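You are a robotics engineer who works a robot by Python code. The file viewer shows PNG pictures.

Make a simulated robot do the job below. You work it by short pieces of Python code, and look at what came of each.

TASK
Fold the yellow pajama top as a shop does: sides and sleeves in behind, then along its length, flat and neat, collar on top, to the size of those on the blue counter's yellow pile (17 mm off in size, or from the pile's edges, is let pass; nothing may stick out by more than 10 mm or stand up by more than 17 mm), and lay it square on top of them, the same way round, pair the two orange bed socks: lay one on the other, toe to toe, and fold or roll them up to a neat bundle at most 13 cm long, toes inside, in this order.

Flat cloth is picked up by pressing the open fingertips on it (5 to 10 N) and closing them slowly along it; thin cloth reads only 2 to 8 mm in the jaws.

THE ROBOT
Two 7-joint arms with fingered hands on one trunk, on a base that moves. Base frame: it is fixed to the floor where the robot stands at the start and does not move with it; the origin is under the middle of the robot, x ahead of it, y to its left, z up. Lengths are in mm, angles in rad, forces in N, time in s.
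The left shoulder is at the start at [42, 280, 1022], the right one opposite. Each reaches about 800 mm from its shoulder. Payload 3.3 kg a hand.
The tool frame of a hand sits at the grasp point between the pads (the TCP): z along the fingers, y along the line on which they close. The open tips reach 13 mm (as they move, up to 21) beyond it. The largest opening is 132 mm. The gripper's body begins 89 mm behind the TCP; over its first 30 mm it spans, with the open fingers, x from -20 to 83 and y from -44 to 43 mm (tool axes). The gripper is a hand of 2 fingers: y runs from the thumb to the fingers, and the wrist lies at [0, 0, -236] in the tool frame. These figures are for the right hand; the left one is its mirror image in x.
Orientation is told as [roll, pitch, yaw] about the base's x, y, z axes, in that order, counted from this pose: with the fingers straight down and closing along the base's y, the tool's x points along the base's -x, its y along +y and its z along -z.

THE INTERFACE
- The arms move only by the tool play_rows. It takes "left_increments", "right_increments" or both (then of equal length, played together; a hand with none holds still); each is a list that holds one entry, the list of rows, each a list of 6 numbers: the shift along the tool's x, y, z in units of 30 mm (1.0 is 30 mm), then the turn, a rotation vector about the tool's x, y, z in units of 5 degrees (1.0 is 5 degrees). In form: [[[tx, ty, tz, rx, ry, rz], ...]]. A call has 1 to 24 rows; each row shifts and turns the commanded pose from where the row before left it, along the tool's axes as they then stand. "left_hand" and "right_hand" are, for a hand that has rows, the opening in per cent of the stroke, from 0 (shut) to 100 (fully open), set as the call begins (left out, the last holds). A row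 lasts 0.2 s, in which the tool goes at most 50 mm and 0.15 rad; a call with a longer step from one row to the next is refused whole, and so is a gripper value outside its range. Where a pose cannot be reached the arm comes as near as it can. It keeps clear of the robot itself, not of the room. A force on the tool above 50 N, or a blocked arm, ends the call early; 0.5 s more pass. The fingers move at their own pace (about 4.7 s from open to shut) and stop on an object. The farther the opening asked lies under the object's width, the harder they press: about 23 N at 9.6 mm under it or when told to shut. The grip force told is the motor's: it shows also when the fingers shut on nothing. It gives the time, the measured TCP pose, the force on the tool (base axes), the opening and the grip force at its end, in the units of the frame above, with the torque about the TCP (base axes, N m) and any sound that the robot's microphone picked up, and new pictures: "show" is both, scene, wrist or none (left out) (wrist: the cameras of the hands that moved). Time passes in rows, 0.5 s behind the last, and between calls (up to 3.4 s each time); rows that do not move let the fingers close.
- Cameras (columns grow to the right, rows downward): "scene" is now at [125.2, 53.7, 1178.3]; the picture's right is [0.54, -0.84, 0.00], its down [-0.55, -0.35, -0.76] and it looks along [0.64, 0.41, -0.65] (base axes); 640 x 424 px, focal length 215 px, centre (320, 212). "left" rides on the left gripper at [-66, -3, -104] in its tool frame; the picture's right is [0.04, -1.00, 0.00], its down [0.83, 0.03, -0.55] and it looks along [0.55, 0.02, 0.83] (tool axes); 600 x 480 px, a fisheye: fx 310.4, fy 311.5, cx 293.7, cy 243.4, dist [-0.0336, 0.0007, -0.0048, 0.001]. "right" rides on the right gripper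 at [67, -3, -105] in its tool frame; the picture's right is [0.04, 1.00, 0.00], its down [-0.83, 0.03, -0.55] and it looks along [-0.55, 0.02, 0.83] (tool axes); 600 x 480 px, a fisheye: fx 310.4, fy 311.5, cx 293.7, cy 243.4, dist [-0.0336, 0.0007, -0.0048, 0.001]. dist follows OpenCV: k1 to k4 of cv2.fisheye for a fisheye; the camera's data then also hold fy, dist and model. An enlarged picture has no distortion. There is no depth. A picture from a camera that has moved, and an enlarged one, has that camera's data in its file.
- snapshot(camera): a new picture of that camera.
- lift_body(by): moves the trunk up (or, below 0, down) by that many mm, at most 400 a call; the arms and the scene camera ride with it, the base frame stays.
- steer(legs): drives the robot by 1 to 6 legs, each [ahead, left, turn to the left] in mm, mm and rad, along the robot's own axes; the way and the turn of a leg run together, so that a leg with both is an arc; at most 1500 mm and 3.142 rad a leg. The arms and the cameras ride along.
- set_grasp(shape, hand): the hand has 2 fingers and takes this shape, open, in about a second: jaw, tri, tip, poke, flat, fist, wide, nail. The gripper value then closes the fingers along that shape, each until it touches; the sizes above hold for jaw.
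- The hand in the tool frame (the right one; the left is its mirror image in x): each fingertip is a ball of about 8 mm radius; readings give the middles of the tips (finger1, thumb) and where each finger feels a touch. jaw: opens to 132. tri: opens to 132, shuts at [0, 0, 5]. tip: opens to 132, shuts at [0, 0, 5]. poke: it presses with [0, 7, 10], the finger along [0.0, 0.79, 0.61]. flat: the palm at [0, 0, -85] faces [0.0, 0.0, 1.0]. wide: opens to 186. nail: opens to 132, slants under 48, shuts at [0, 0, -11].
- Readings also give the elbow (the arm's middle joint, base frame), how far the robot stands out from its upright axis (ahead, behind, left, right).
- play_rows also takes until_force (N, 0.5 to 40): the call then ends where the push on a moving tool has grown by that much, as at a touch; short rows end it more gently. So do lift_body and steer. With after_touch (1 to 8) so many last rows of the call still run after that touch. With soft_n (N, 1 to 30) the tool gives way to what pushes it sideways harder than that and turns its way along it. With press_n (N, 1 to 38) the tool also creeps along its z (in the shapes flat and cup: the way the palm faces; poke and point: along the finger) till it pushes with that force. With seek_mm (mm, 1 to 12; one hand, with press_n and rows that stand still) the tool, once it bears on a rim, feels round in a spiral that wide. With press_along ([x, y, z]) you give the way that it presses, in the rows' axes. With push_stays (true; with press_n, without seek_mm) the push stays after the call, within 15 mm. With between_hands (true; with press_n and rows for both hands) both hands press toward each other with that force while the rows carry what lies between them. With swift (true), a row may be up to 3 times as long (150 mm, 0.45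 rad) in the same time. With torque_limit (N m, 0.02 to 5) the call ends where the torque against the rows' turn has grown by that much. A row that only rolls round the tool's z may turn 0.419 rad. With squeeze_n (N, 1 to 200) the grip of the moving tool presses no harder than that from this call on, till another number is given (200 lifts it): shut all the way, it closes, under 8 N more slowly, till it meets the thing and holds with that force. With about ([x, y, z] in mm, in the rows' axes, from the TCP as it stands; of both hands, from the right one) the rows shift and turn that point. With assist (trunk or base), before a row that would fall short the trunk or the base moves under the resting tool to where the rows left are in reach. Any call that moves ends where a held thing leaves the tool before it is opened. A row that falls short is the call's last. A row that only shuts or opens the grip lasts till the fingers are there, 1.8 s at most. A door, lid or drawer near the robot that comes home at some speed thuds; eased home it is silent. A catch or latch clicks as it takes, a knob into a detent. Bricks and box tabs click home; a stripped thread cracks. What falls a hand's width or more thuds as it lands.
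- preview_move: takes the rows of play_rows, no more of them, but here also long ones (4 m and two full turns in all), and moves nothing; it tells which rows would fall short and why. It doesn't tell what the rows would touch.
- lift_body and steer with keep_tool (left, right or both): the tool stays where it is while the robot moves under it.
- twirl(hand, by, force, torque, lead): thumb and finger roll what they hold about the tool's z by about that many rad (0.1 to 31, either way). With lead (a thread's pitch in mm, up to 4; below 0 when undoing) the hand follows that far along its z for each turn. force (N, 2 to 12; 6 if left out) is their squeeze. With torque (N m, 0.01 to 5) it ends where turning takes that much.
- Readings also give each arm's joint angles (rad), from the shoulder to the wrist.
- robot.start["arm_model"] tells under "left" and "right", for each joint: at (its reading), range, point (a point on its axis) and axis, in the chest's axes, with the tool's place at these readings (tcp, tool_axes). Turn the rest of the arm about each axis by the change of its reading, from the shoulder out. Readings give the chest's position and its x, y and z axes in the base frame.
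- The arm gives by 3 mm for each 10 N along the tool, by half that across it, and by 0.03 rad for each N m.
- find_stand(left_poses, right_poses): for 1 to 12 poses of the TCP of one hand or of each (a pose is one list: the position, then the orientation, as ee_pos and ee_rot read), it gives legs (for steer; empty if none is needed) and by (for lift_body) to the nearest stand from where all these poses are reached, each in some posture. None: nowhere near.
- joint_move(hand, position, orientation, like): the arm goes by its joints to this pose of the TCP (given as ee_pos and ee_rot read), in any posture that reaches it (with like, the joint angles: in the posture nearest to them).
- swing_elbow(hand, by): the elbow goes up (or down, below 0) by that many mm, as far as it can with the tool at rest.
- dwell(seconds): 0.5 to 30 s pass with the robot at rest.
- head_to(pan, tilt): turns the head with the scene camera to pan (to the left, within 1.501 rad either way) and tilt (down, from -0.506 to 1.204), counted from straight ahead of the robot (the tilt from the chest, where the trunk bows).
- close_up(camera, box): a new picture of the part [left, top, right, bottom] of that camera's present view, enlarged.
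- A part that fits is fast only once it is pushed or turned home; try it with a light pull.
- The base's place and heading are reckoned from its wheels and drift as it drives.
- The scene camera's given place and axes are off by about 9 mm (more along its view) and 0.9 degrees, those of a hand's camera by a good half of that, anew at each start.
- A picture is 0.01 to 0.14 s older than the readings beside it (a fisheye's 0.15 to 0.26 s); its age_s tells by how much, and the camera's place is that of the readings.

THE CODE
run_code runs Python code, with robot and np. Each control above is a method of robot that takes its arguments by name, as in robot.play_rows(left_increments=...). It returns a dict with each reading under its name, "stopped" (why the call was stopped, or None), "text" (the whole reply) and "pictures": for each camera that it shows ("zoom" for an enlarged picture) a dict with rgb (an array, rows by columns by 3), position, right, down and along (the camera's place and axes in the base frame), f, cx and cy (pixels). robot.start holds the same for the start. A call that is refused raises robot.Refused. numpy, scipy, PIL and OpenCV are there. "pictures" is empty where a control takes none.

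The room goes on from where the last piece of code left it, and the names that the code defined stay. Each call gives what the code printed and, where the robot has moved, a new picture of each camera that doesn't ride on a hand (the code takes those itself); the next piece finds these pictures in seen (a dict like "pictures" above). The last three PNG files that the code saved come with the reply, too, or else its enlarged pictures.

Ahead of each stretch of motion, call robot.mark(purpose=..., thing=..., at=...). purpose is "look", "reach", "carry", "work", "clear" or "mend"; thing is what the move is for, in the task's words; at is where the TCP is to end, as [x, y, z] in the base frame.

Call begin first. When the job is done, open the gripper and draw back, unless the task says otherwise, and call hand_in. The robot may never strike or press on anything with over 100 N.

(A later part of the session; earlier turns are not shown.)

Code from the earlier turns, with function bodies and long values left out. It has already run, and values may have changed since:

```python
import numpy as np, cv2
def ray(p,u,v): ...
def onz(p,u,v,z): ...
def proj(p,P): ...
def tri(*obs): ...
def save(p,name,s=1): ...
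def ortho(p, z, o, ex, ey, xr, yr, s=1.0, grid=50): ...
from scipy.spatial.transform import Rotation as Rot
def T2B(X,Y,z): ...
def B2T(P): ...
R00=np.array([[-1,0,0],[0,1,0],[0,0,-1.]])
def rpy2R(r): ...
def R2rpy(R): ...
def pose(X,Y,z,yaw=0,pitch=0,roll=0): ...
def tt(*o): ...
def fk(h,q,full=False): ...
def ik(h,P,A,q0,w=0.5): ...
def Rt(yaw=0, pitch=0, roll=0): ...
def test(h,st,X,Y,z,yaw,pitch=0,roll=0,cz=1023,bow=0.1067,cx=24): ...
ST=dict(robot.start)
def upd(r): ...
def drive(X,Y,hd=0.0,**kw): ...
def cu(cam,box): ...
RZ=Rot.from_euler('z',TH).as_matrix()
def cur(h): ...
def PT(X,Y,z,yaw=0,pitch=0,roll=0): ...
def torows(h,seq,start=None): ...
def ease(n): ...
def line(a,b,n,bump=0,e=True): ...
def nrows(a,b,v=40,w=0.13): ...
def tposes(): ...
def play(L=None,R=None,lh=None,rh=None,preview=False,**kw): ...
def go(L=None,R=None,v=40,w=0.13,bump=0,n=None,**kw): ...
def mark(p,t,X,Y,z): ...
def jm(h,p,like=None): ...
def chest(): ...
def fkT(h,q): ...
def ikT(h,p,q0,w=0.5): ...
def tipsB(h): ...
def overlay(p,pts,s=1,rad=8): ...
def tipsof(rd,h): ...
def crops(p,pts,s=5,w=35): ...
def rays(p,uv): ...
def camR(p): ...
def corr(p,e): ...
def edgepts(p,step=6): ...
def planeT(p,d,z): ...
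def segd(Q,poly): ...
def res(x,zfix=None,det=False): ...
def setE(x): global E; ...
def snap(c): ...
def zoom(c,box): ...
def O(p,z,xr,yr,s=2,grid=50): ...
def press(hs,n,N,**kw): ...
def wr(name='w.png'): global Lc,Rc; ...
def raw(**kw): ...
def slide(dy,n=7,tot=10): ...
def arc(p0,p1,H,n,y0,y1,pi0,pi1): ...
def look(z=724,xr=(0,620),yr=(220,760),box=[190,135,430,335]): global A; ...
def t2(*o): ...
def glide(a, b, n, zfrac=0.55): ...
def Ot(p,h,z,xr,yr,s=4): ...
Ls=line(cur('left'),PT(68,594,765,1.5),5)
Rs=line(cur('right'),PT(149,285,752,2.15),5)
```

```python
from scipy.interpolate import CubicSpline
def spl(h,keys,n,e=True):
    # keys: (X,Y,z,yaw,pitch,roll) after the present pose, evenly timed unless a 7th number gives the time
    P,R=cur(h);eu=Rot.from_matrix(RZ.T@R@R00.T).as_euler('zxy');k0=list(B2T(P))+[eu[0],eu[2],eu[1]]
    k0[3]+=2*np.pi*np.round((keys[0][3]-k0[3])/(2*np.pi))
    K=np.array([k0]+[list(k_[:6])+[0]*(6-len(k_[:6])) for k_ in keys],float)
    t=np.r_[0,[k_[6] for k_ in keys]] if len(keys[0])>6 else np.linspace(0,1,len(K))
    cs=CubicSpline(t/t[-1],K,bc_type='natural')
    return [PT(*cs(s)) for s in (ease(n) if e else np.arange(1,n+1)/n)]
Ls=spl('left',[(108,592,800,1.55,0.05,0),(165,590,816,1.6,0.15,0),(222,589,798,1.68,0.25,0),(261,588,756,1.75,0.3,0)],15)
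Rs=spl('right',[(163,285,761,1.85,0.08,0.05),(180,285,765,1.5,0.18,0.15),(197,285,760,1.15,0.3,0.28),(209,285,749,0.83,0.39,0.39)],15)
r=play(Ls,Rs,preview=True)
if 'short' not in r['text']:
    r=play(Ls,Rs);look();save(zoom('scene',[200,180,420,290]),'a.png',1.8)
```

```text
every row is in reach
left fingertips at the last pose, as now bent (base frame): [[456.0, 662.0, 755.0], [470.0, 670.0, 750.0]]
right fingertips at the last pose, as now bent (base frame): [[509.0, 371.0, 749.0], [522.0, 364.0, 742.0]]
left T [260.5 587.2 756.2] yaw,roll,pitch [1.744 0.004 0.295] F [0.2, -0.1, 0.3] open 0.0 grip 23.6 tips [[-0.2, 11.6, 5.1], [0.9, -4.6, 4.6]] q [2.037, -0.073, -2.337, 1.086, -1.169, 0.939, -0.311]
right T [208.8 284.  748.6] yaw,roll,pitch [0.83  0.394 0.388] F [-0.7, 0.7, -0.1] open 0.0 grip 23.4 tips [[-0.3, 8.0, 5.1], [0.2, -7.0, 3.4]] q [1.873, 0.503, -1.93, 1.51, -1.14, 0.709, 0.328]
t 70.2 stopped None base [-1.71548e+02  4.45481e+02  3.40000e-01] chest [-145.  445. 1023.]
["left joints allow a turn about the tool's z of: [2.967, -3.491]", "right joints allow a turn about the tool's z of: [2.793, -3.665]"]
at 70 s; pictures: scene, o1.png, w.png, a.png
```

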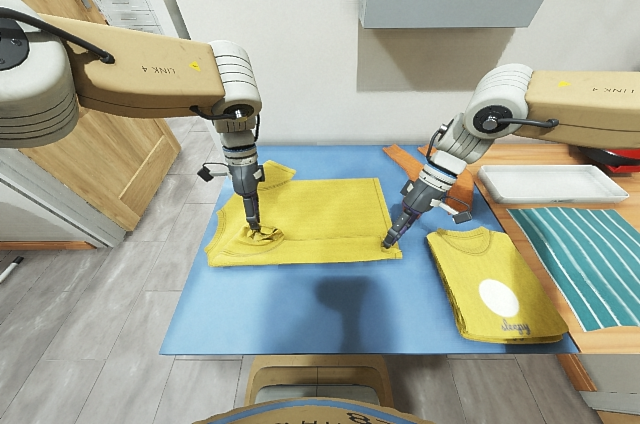

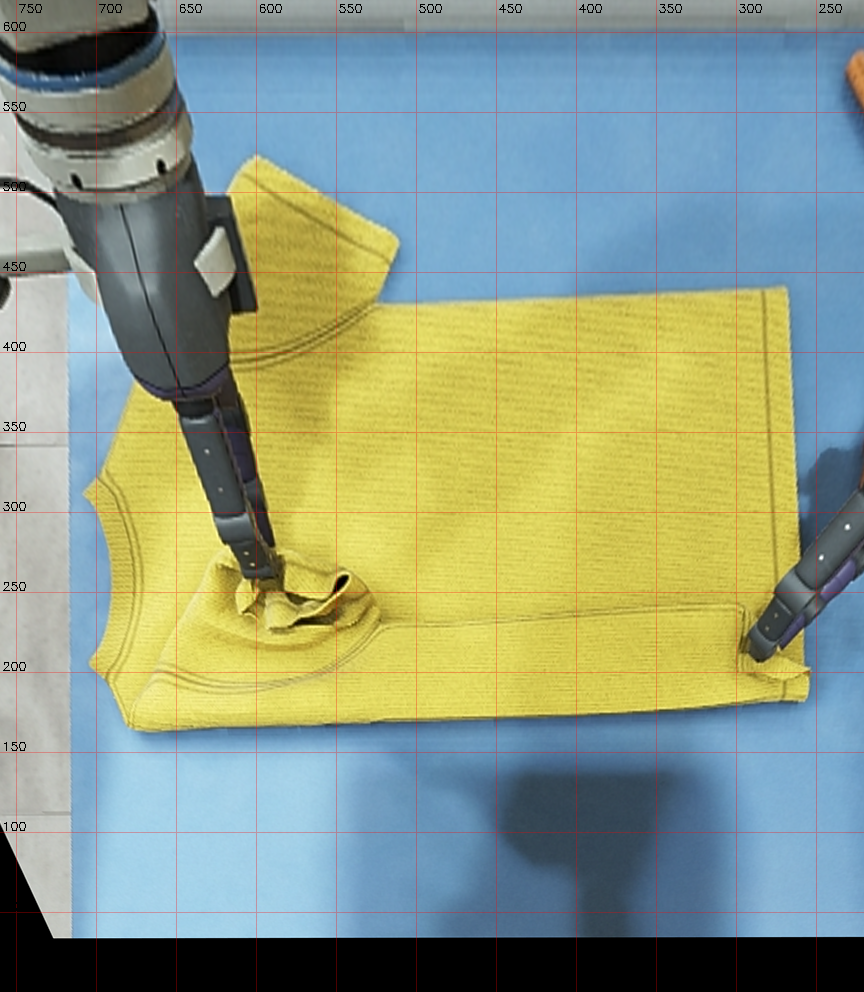

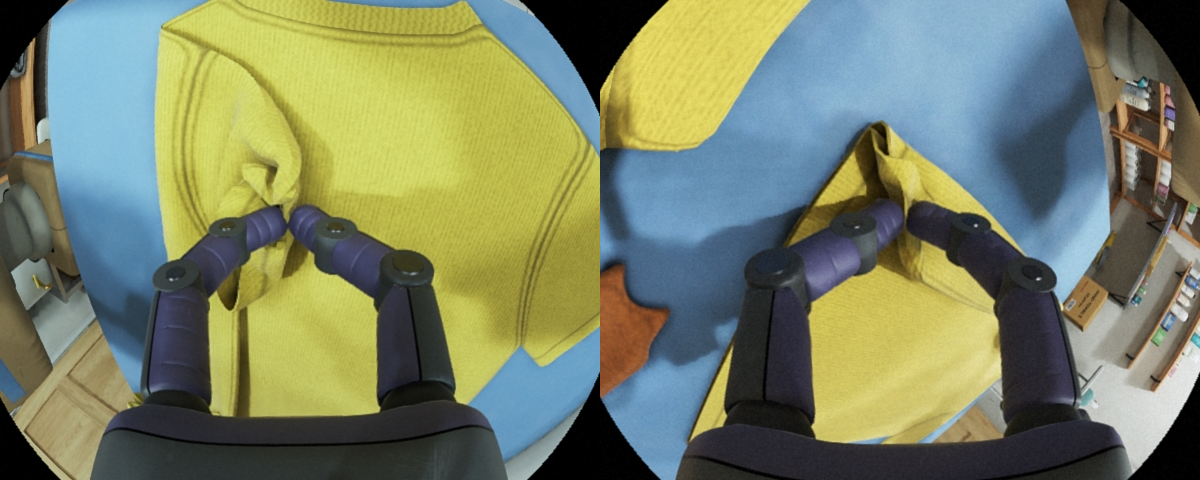

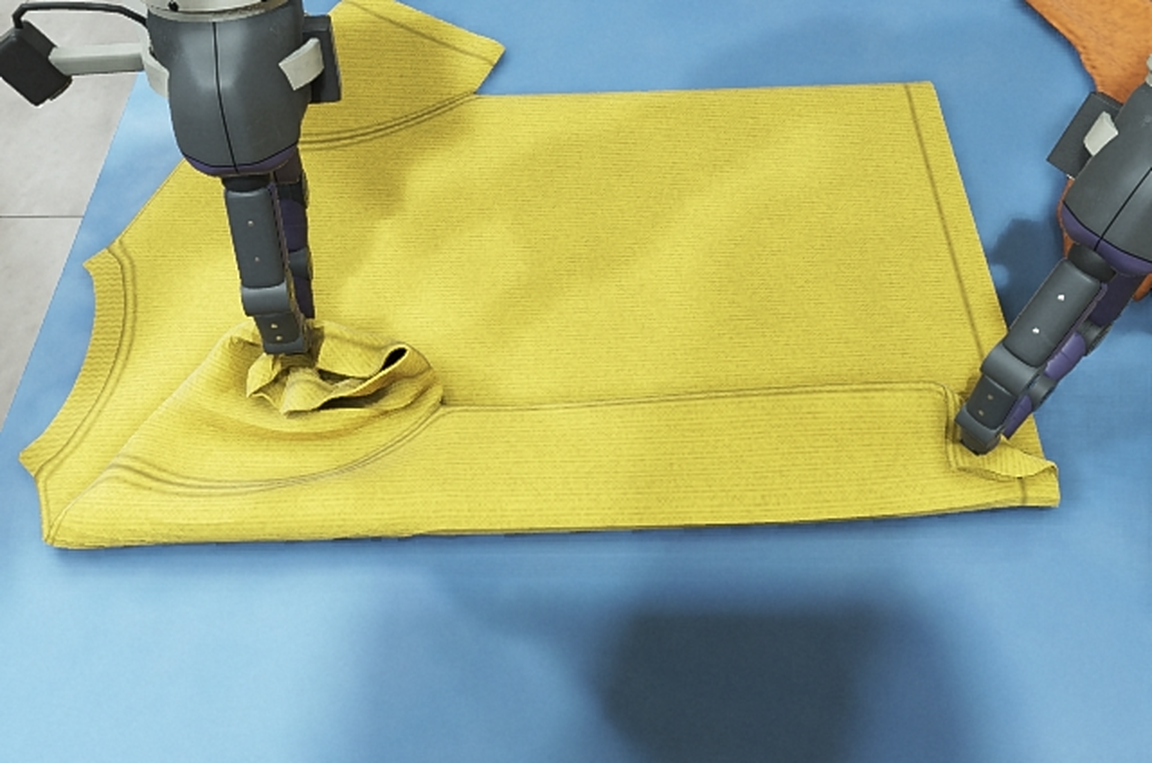

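```python
mark('clear','yellow pajama top, let go of the hem corner and stroke it flat',268,232,760)
Ls=line(cur('left'),PT(269,587,754,1.75,0.3),5);Ls+=Ls[-1:]*8
Rs=spl('right',[(214,280,745,0.83,0.25,0.25,3),(226,268,742.5,0.83,0.08,0.08,6),(246,250,742,0.83,0,0,9),(266,232,744,0.83,0,0,11),(274,228,765,0.83,0,0,13)],13,e=False)
r=play(Ls,Rs,preview=True)
if 'short' not in r['text']:
    r=play(Ls,Rs,rh=14);look();save(zoom('scene',[200,180,420,290]),'a.png',1.8)
```

```text
every row is in reach
left fingertips at the last pose, as now bent (base frame): [[465.0, 665.0, 753.0], [478.0, 673.0, 748.0]]
right fingertips at the last pose, as now bent (base frame): [[590.0, 338.0, 760.0], [605.0, 332.0, 762.0]]
left T [269.  586.9 753.9] yaw,roll,pitch [1.753 0.002 0.302] F [0.1, -0.2, 0.3] open 0.0 grip 22.9 tips [[-0.2, 11.6, 5.1], [0.9, -4.6, 4.6]] q [2.018, -0.122, -2.409, 0.993, -1.154, 1.014, -0.34]
right T [274.3 228.  765.2] yaw,roll,pitch [ 0.827 -0.003  0.003] F [-0.4, 0.2, -0.4] open 18.9 grip 0.1 tips [[0.7, 17.5, 4.9], [-0.6, -17.0, 4.3]] q [2.054, 0.386, -2.0, 1.592, -1.286, 0.34, 0.353]
t 73.4 stopped None base [-1.71548e+02  4.45481e+02  3.40000e-01] chest [-146.  445. 1023.]
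["left joints allow a turn about the tool's z of: [2.793, -3.665]", "right joints allow a turn about the tool's z of: [2.618, -3.491]"]
at 73 s; pictures: scene, o1.png, w.png, a.png
```

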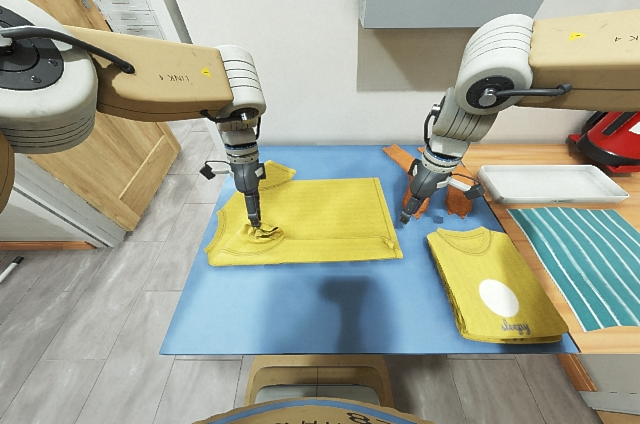

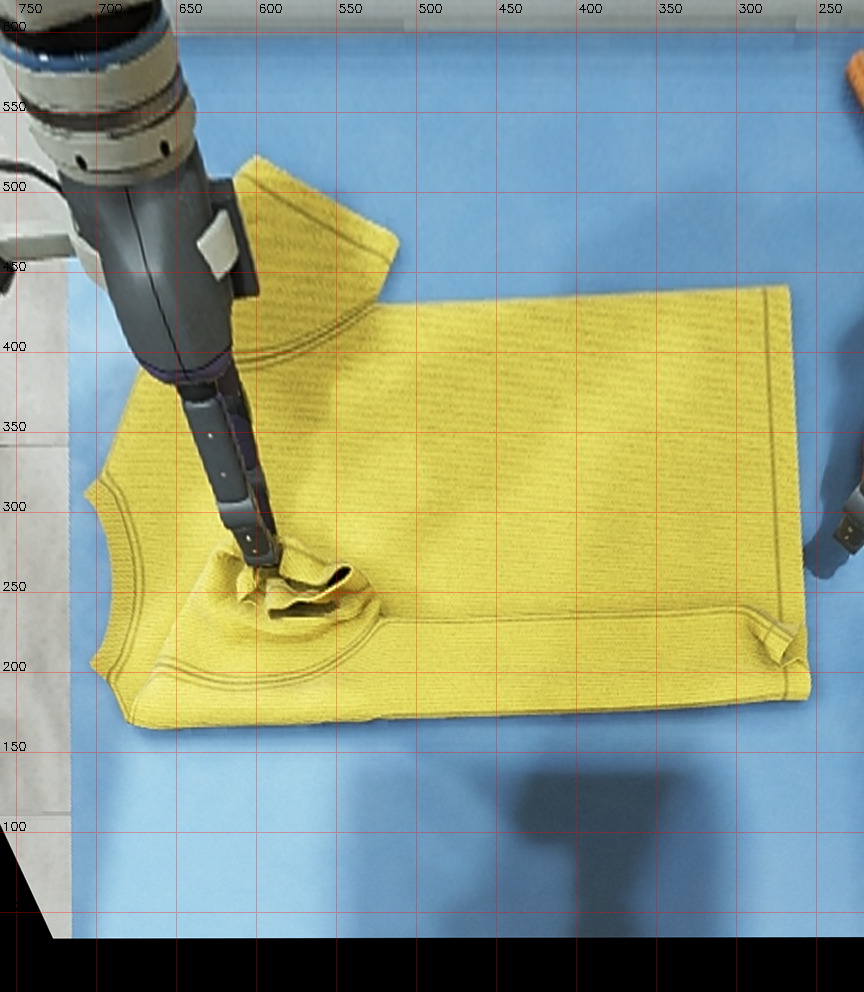

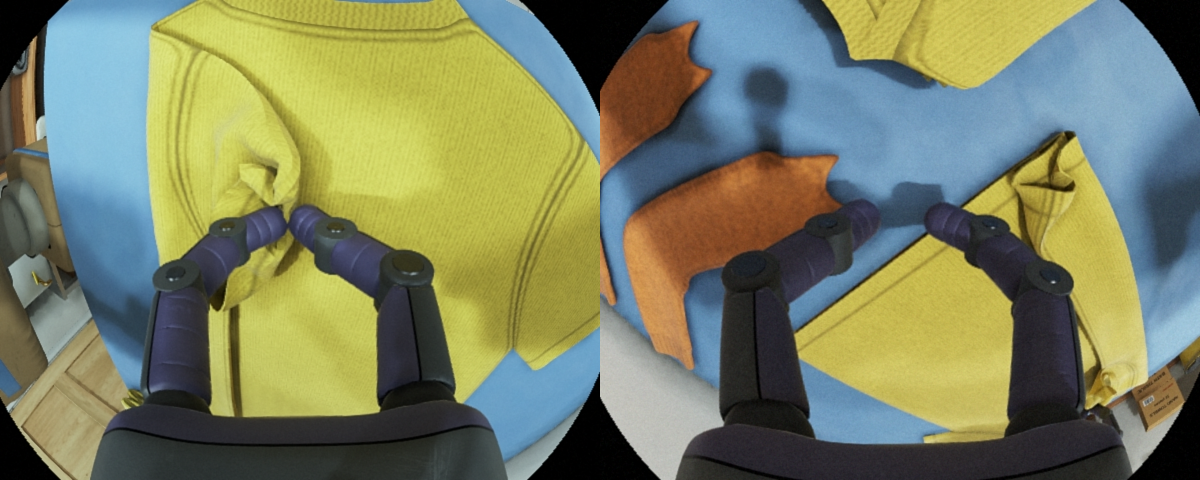

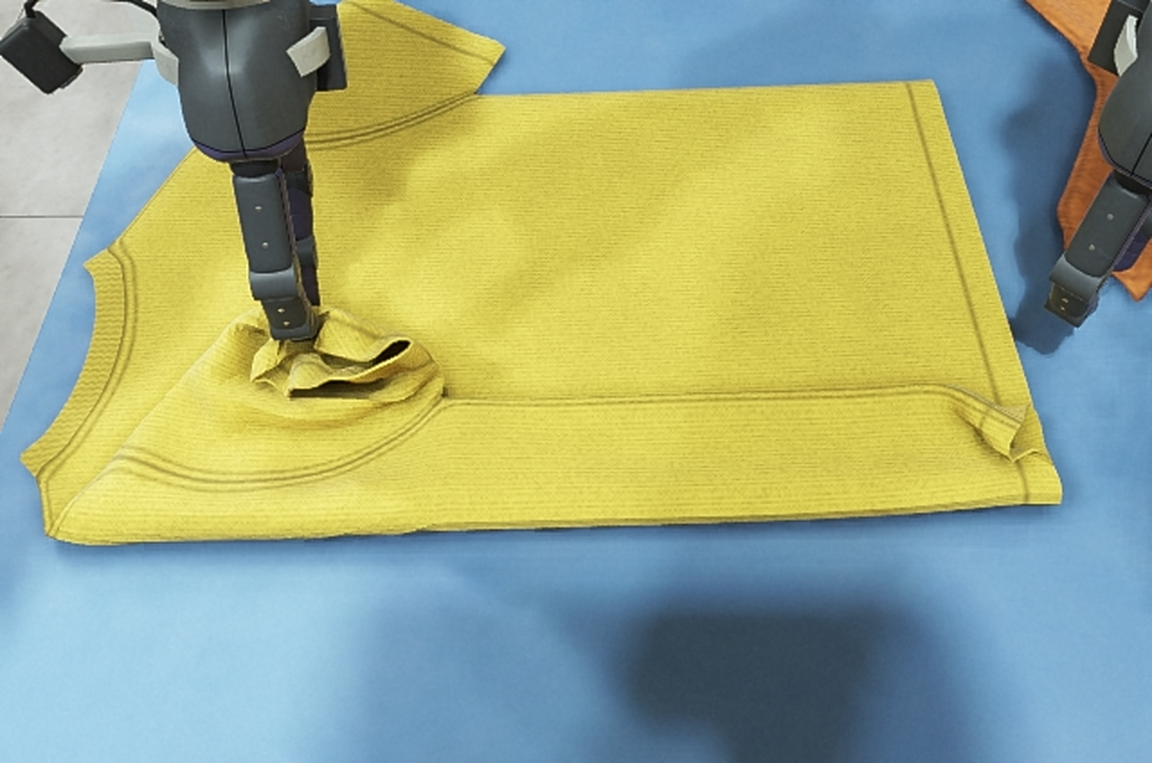

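```python
Rs=spl('right',[(245,330,795,0.6,0,0.12),(205,460,795,0.25,0,0.32),(189,555,775,0.03,0,0.45),(188,574,748,0,0,0.45)],16)
r=play(None,Rs,preview=True)
if 'short' not in r['text']:
    mark('reach','yellow pajama top, pin the flap at the sleeve root',188,574,740)
    r=play(None,Rs,rh=0)
    r=press(('right',),4,6,push_stays=True)
    look();save(zoom('scene',[200,150,340,290]),'a.png',1.6)
```

```text
every row is in reach
right fingertips at the last pose, as now bent (base frame): [[396.0, 649.0, 750.0], [407.0, 619.0, 737.0]]
left T [269.1 587.7 753.8] yaw,roll,pitch [1.751e+00 1.000e-03 3.020e-01] F [0.2, -0.5, 0.2] open 0.0 grip 23.4 tips [[-0.2, 11.6, 5.1], [0.9, -4.6, 4.6]] q [2.018, -0.122, -2.41, 0.991, -1.154, 1.014, -0.342]
right T [187.9 575.  747.4] yaw,roll,pitch [0.    0.447 0.004] F [-0.4, 0.1, 0.1] open 0.0 grip 22.6 tips [[-0.5, 5.5, 4.5], [0.0, -5.3, 3.6]] q [1.778, -0.175, -1.696, 1.419, -0.993, 0.098, 1.646]
t 77.8 stopped None base [-1.71548e+02  4.45481e+02  3.40000e-01] chest [-146.  446. 1023.]
["right joints allow a turn about the tool's z of: [1.571, -2.094]"]
left T [269.  587.7 753.7] yaw,roll,pitch [1.751e+00 1.000e-03 3.020e-01] F [0.2, -0.6, 0.3] open 0.0 grip 23.2 tips [[-0.2, 11.6, 5.1], [0.9, -4.6, 4.6]] q [2.018, -0.122, -2.41, 0.991, -1.154, 1.014, -0.342]
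right T [187.3 578.  740.9] yaw,roll,pitch [-0.002  0.447  0.001] F [-0.2, -0.5, 0.0] open 0.0 grip 23.6 tips [[-0.5, 5.5, 4.5], [0.0, -5.3, 3.6]] q [1.765, -0.187, -1.707, 1.403, -0.986, 0.089, 1.639]
t 79.1 stopped None base [-1.71548e+02  4.45481e+02  3.40000e-01] chest [-146.  447. 1023.]
["right joints allow a turn about the tool's z of: [1.571, -1.92]"]
at 79 s; pictures: scene, o1.png, w.png, a.png
```

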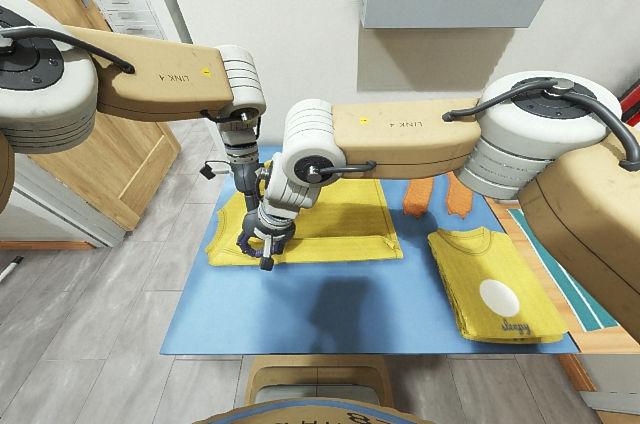

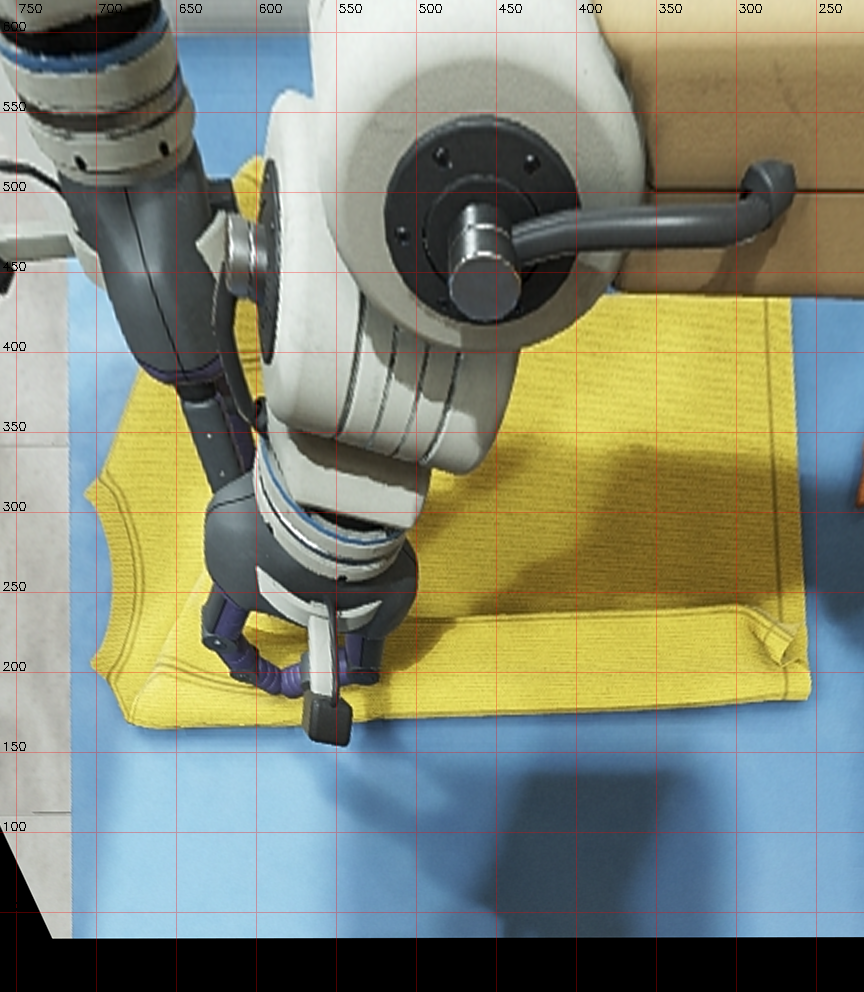

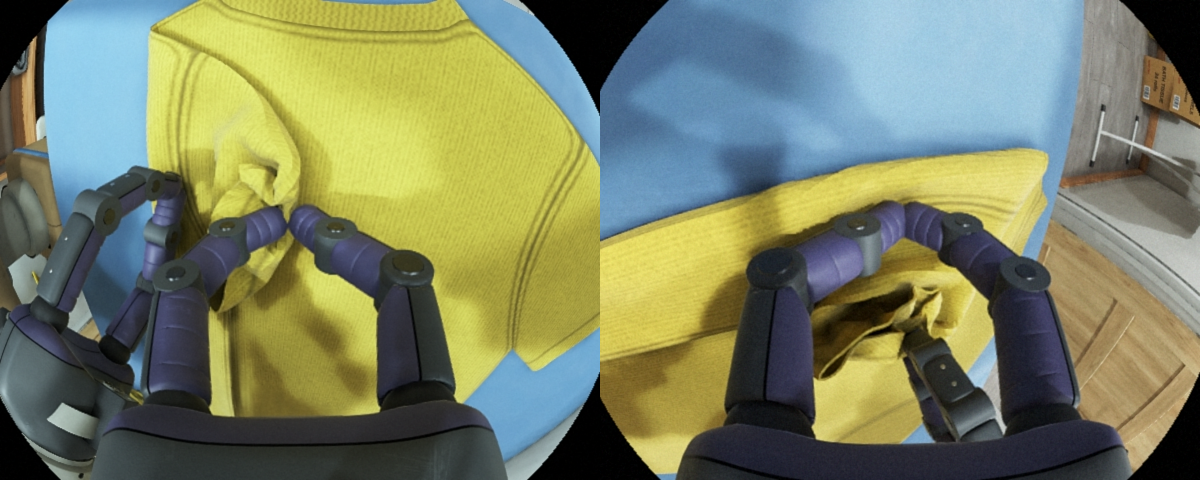

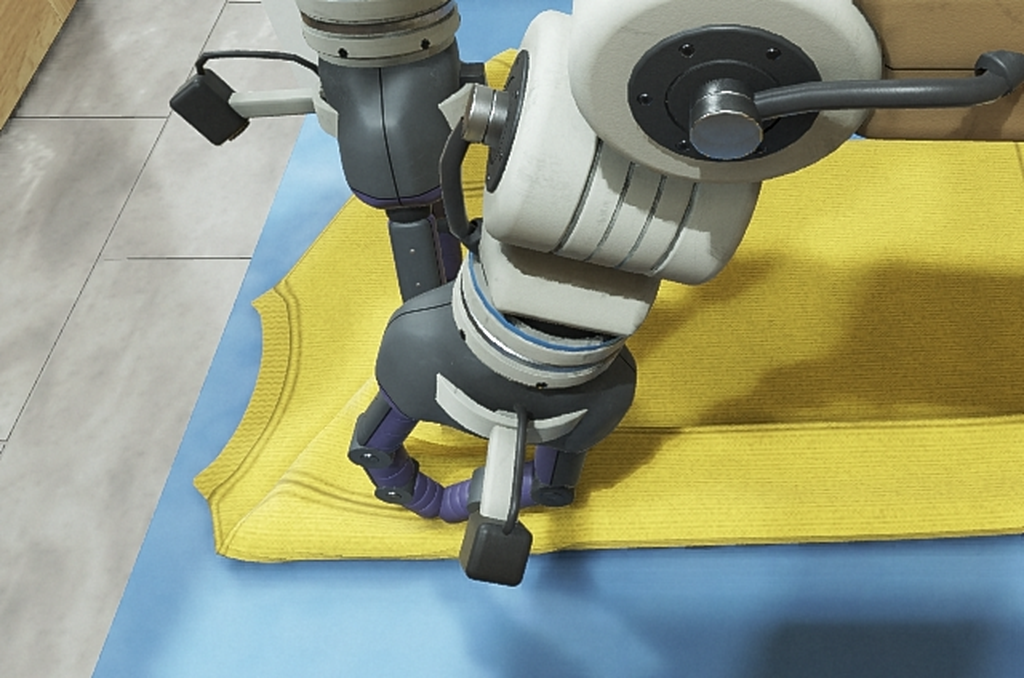

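```python
mark('work','yellow pajama top, pin the flap and draw the sleeve out',300,588,746)
r=press(('right',),6,6,push_stays=True)
if ST['right_force'][2]>3:
    Ls=line(cur('left'),PT(298,588,747,1.7,0.12),7)
    r=play(Ls,None,until_force=3)
    wr();save(np.hstack([zoom('left',[130,80,430,340])['rgb'],zoom('right',[180,200,420,420])['rgb']]),'a.png')
```

```text
left T [268.8 587.6 753.8] yaw,roll,pitch [1.751e+00 1.000e-03 3.020e-01] F [0.2, -0.5, 0.2] open 0.0 grip 23.0 tips [[-0.2, 11.6, 5.1], [0.9, -4.6, 4.6]] q [2.018, -0.122, -2.41, 0.99, -1.154, 1.016, -0.342]
right T [188.  580.1 736.5] yaw,roll,pitch [0.    0.449 0.002] F [0.1, -1.5, 6.3] open 0.0 grip 23.1 tips [[0.5, 4.4, 5.6], [-0.2, -4.5, 3.0]] q [1.754, -0.195, -1.714, 1.386, -0.979, 0.087, 1.628]
t 80.4 stopped None base [-1.71548e+02  4.45481e+02  3.40000e-01] chest [-146.  446. 1023.]
["right joints allow a turn about the tool's z of: [1.571, -1.745]"]
left T [291.7 588.4 748.2] yaw,roll,pitch [1.707 0.003 0.149] F [-2.4, -0.9, -0.3] open 0.0 grip 23.3 tips [[-0.2, 11.6, 5.1], [0.9, -4.6, 4.6]] q [2.035, -0.033, -2.288, 1.126, -1.115, 0.759, -0.288]
right T [188.6 580.7 736.4] yaw,roll,pitch [-0.002  0.449 -0.001] F [2.4, 0.1, 6.0] open 0.0 grip 23.4 tips [[0.5, 4.4, 5.6], [-0.2, -4.5, 3.0]] q [1.754, -0.197, -1.716, 1.382, -0.977, 0.086, 1.628]
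t 82.4 stopped stopped in row 7 (left hand): the force on the tool changed by as much as was asked; the commanded pose now lies on the row's line, as far along as the tool got base [-1.71548e+02  4.45481e+02  3.40000e-01] chest [-146.  446. 1023.]
["left joints allow a turn about the tool's z of: [2.967, -3.491]", "stopped in row 7 (left hand): the force on the tool changed by as much as was asked; the commanded pose now lies on the row's line, as far along as the tool got"]
at 82 s; pictures: scene, w.png, a.png
```

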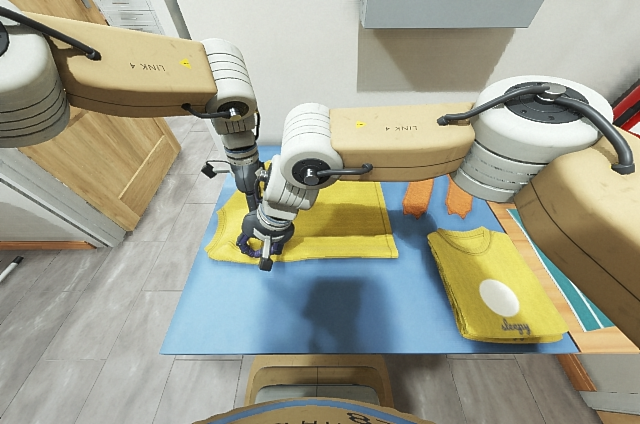

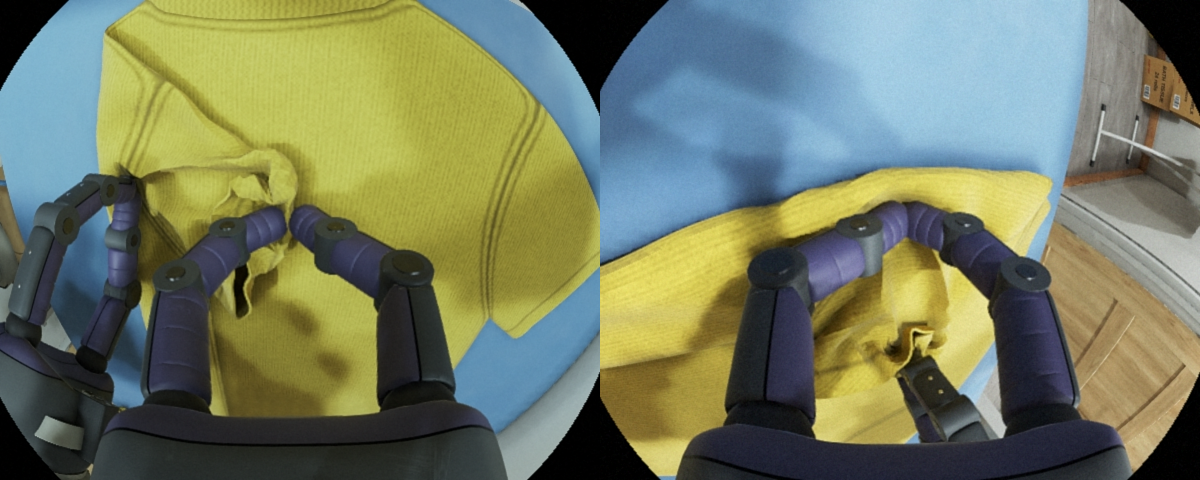

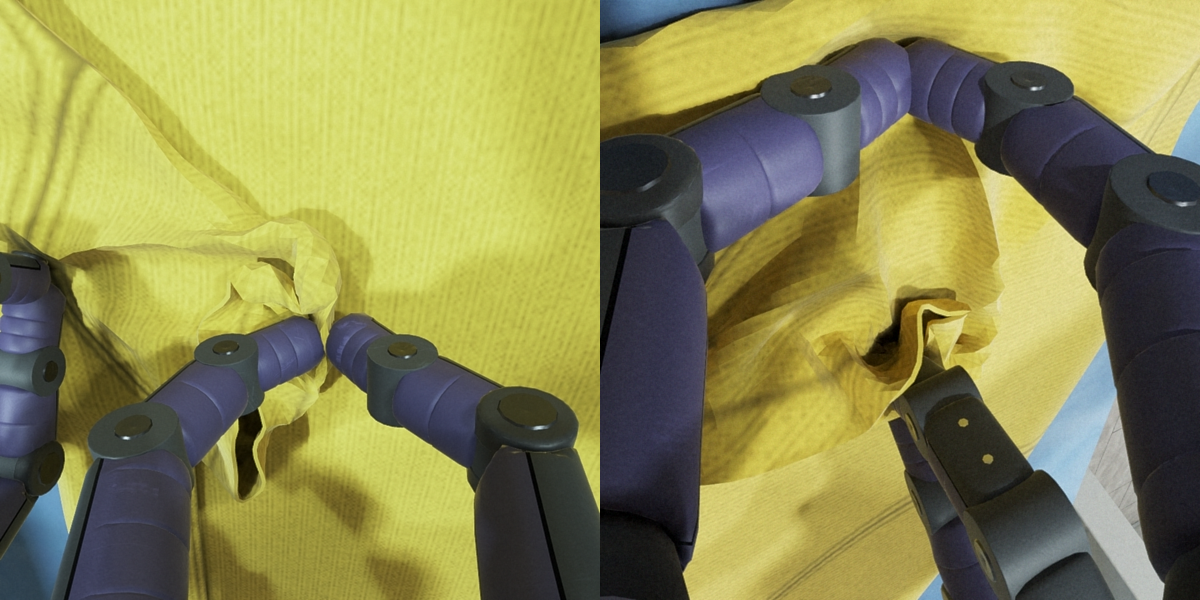

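```python
mark('work','yellow pajama top, stroke the near sleeve flat',358,594,765)
Ls=spl('left',[(297,589,742,1.7,0.08,0,3),(316,591,739,1.65,0,0,6),(340,593,738.5,1.6,-0.08,0,9),(358,594,742,1.5,-0.15,0,11),(356,596,775,1.3,-0.15,0,14)],14,e=False)
r=play(Ls,None,preview=True)
if 'short' not in r['text']:
    r=play(Ls,None,lh=12)
    wr();save(np.hstack([zoom('left',[60,80,380,380])['rgb'],zoom('right',[180,200,420,420])['rgb']]),'a.png')
```

```text
every row is in reach
left fingertips at the last pose, as now bent (base frame): [[544.0, 707.0, 770.0], [560.0, 708.0, 772.0]]
left T [356.7 595.2 776.6] yaw,roll,pitch [ 1.299 -0.003 -0.155] F [0.2, -0.1, -0.2] open 16.5 grip 0.0 tips [[0.0, 16.2, 5.3], [0.3, -16.5, 5.0]] q [2.094, 0.063, -2.199, 1.234, -1.061, 0.442, -0.641]
right T [188.  580.9 736.4] yaw,roll,pitch [-0.002  0.449  0.001] F [0.6, -0.4, 6.1] open 0.0 grip 23.2 tips [[0.0, 6.4, 5.3], [-0.2, -4.5, 3.0]] q [1.754, -0.197, -1.714, 1.384, -0.979, 0.086, 1.628]
t 86.3 stopped None base [-1.71548e+02  4.45481e+02  3.40000e-01] chest [-146.  447. 1023.]
["left joints allow a turn about the tool's z of: [2.618, -3.84]"]
at 86 s; pictures: scene, w.png, a.png
```

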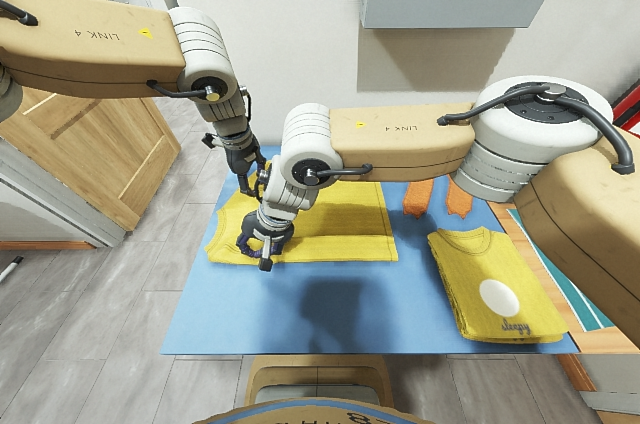

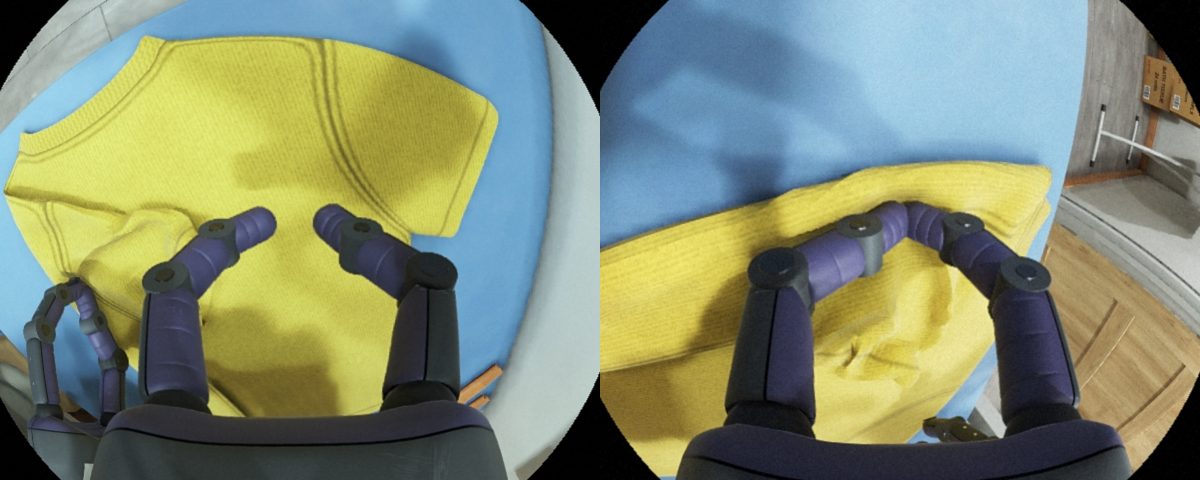

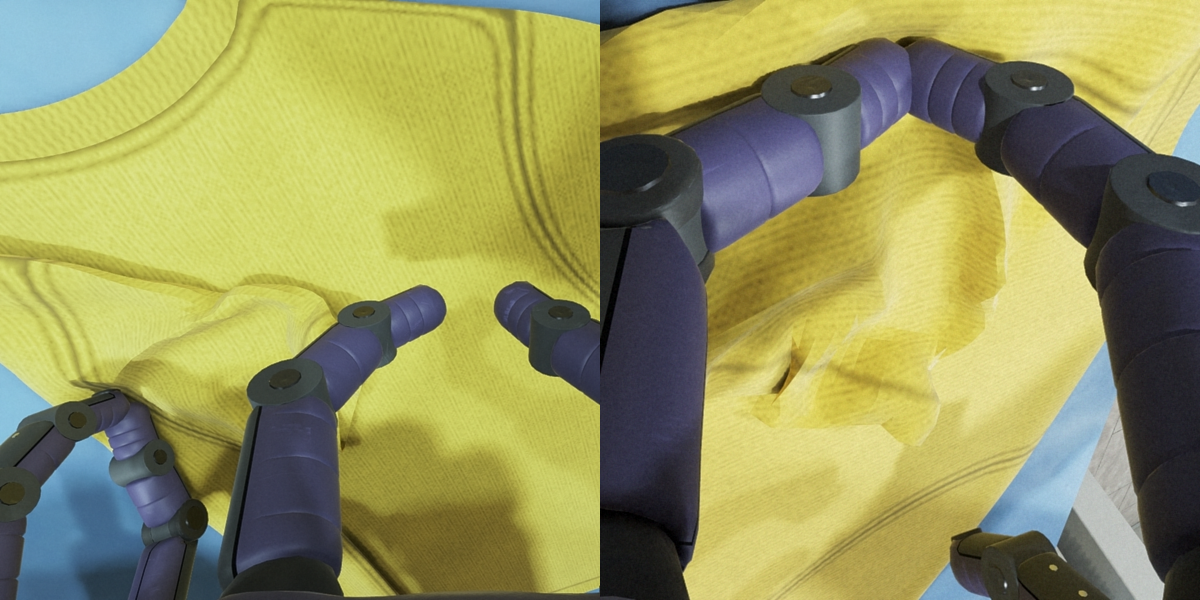

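```python
mark('reach','yellow pajama top, hem corner',195,300,785)
Rs=spl('right',[(188,565,765,0,0,0.42),(190,480,790,0.2,0,0.3),(192,380,795,0.5,0,0.12),(195,300,785,0.8,0,0)],13)
r=play(None,Rs);look()
Hs=zoom('scene',[200,165,320,275]);save(Hs,'a.png',1.7)
```

```text
left T [356.1 594.  776.3] yaw,roll,pitch [ 1.299 -0.002 -0.155] F [0.1, 0.0, -0.1] open 16.5 grip 0.1 tips [[0.0, 16.2, 5.3], [0.3, -16.5, 5.0]] q [2.094, 0.063, -2.197, 1.237, -1.061, 0.438, -0.637]
right T [195.5 299.9 782.8] yaw,roll,pitch [ 0.799  0.002 -0.002] F [-0.4, 0.1, -0.2] open 0.0 grip 3.3 tips [[0.1, 4.5, 5.4], [0.7, -7.8, 4.5]] q [2.143, 0.288, -1.915, 1.944, -1.215, 0.337, 0.843]
t 90.0 stopped None base [-1.71548e+02  4.45481e+02  3.40000e-01] chest [-146.  446. 1024.]
["right joints allow a turn about the tool's z of: [2.094, -4.014]"]
at 90 s; pictures: scene, o1.png, w.png, a.png
```

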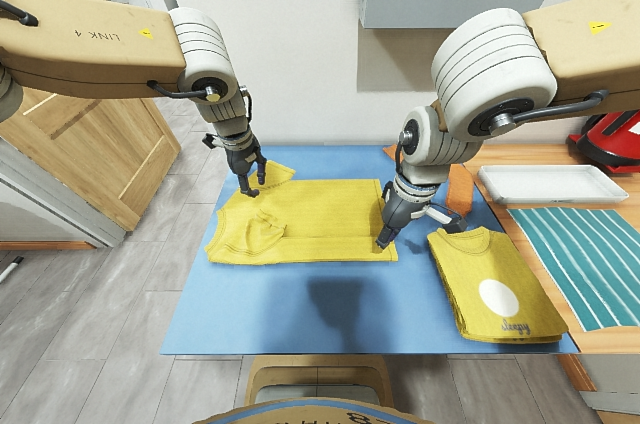

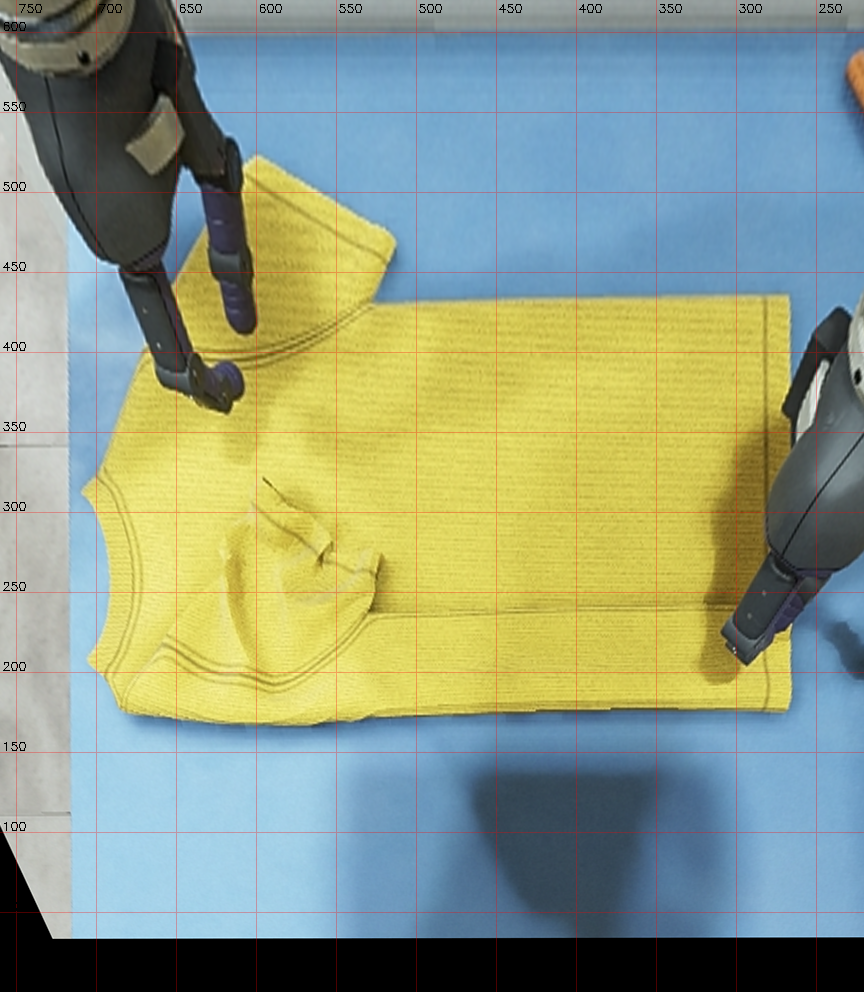

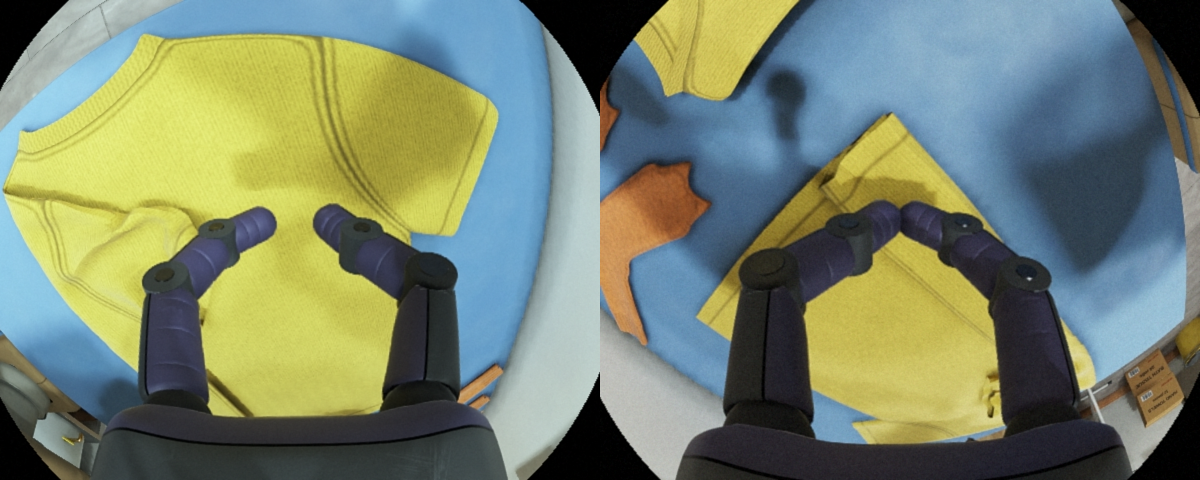

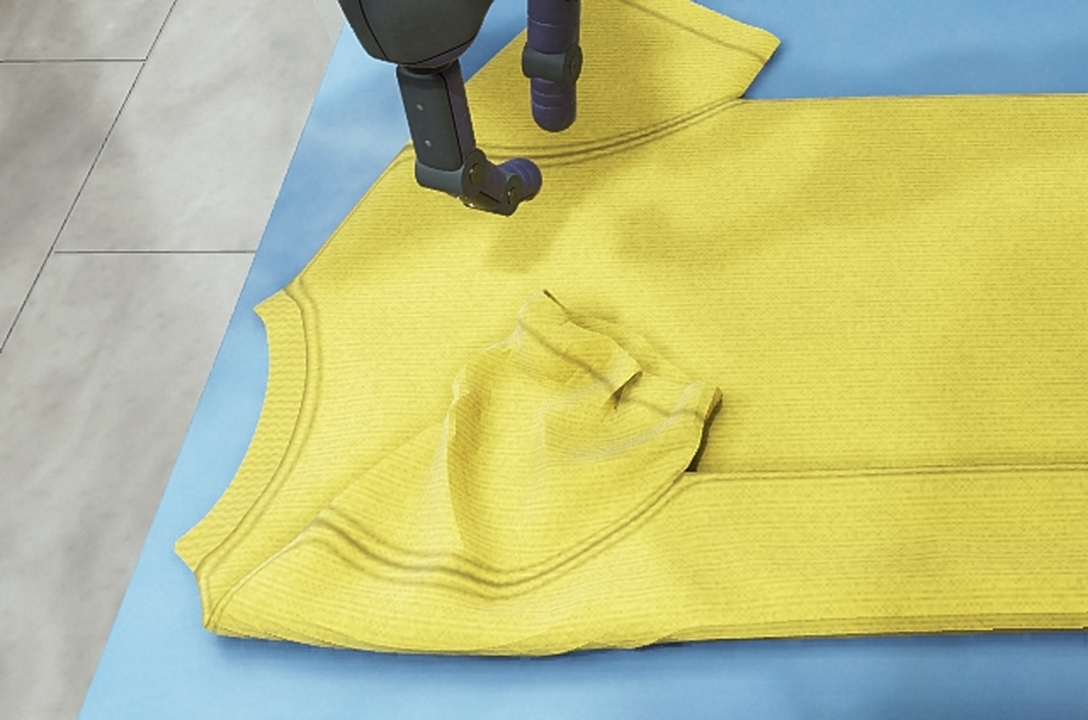

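```python
def dense(pa,pb,xr,yr,zr=(718,765),s=1.5,win=9):
    # plane sweep between two views
    best=None;zs=np.arange(zr[0],zr[1],1.0);cost=[]
    for z in zs:
        a=O(pa,z,xr,yr,s,0).astype(np.float32).mean(2);b=O(pb,z,xr,yr,s,0).astype(np.float32).mean(2)
        a=cv2.GaussianBlur(a,(0,0),1.2);b=cv2.GaussianBlur(b,(0,0),1.2)
        g=lambda m:cv2.GaussianBlur(m,(0,0),win)
        a=a-cv2.GaussianBlur(a,(0,0),6);b=b-cv2.GaussianBlur(b,(0,0),6)
        cost.append(g(a*b)/np.sqrt((g(a*a)+.3)*(g(b*b)+.3)))
    cost=np.array(cost);return zs[cost.argmax(0)],cost.max(0)
Hl=zoom('left',[0,140,260,380]);Hr=zoom('right',[330,300,480,440])
save(Hl,'b.png',1.5);save(Hr,'c.png',1.5);save(Hs,'a.png',1.5)
```

```text
at 90 s; pictures: b.png, c.png, a.png
```

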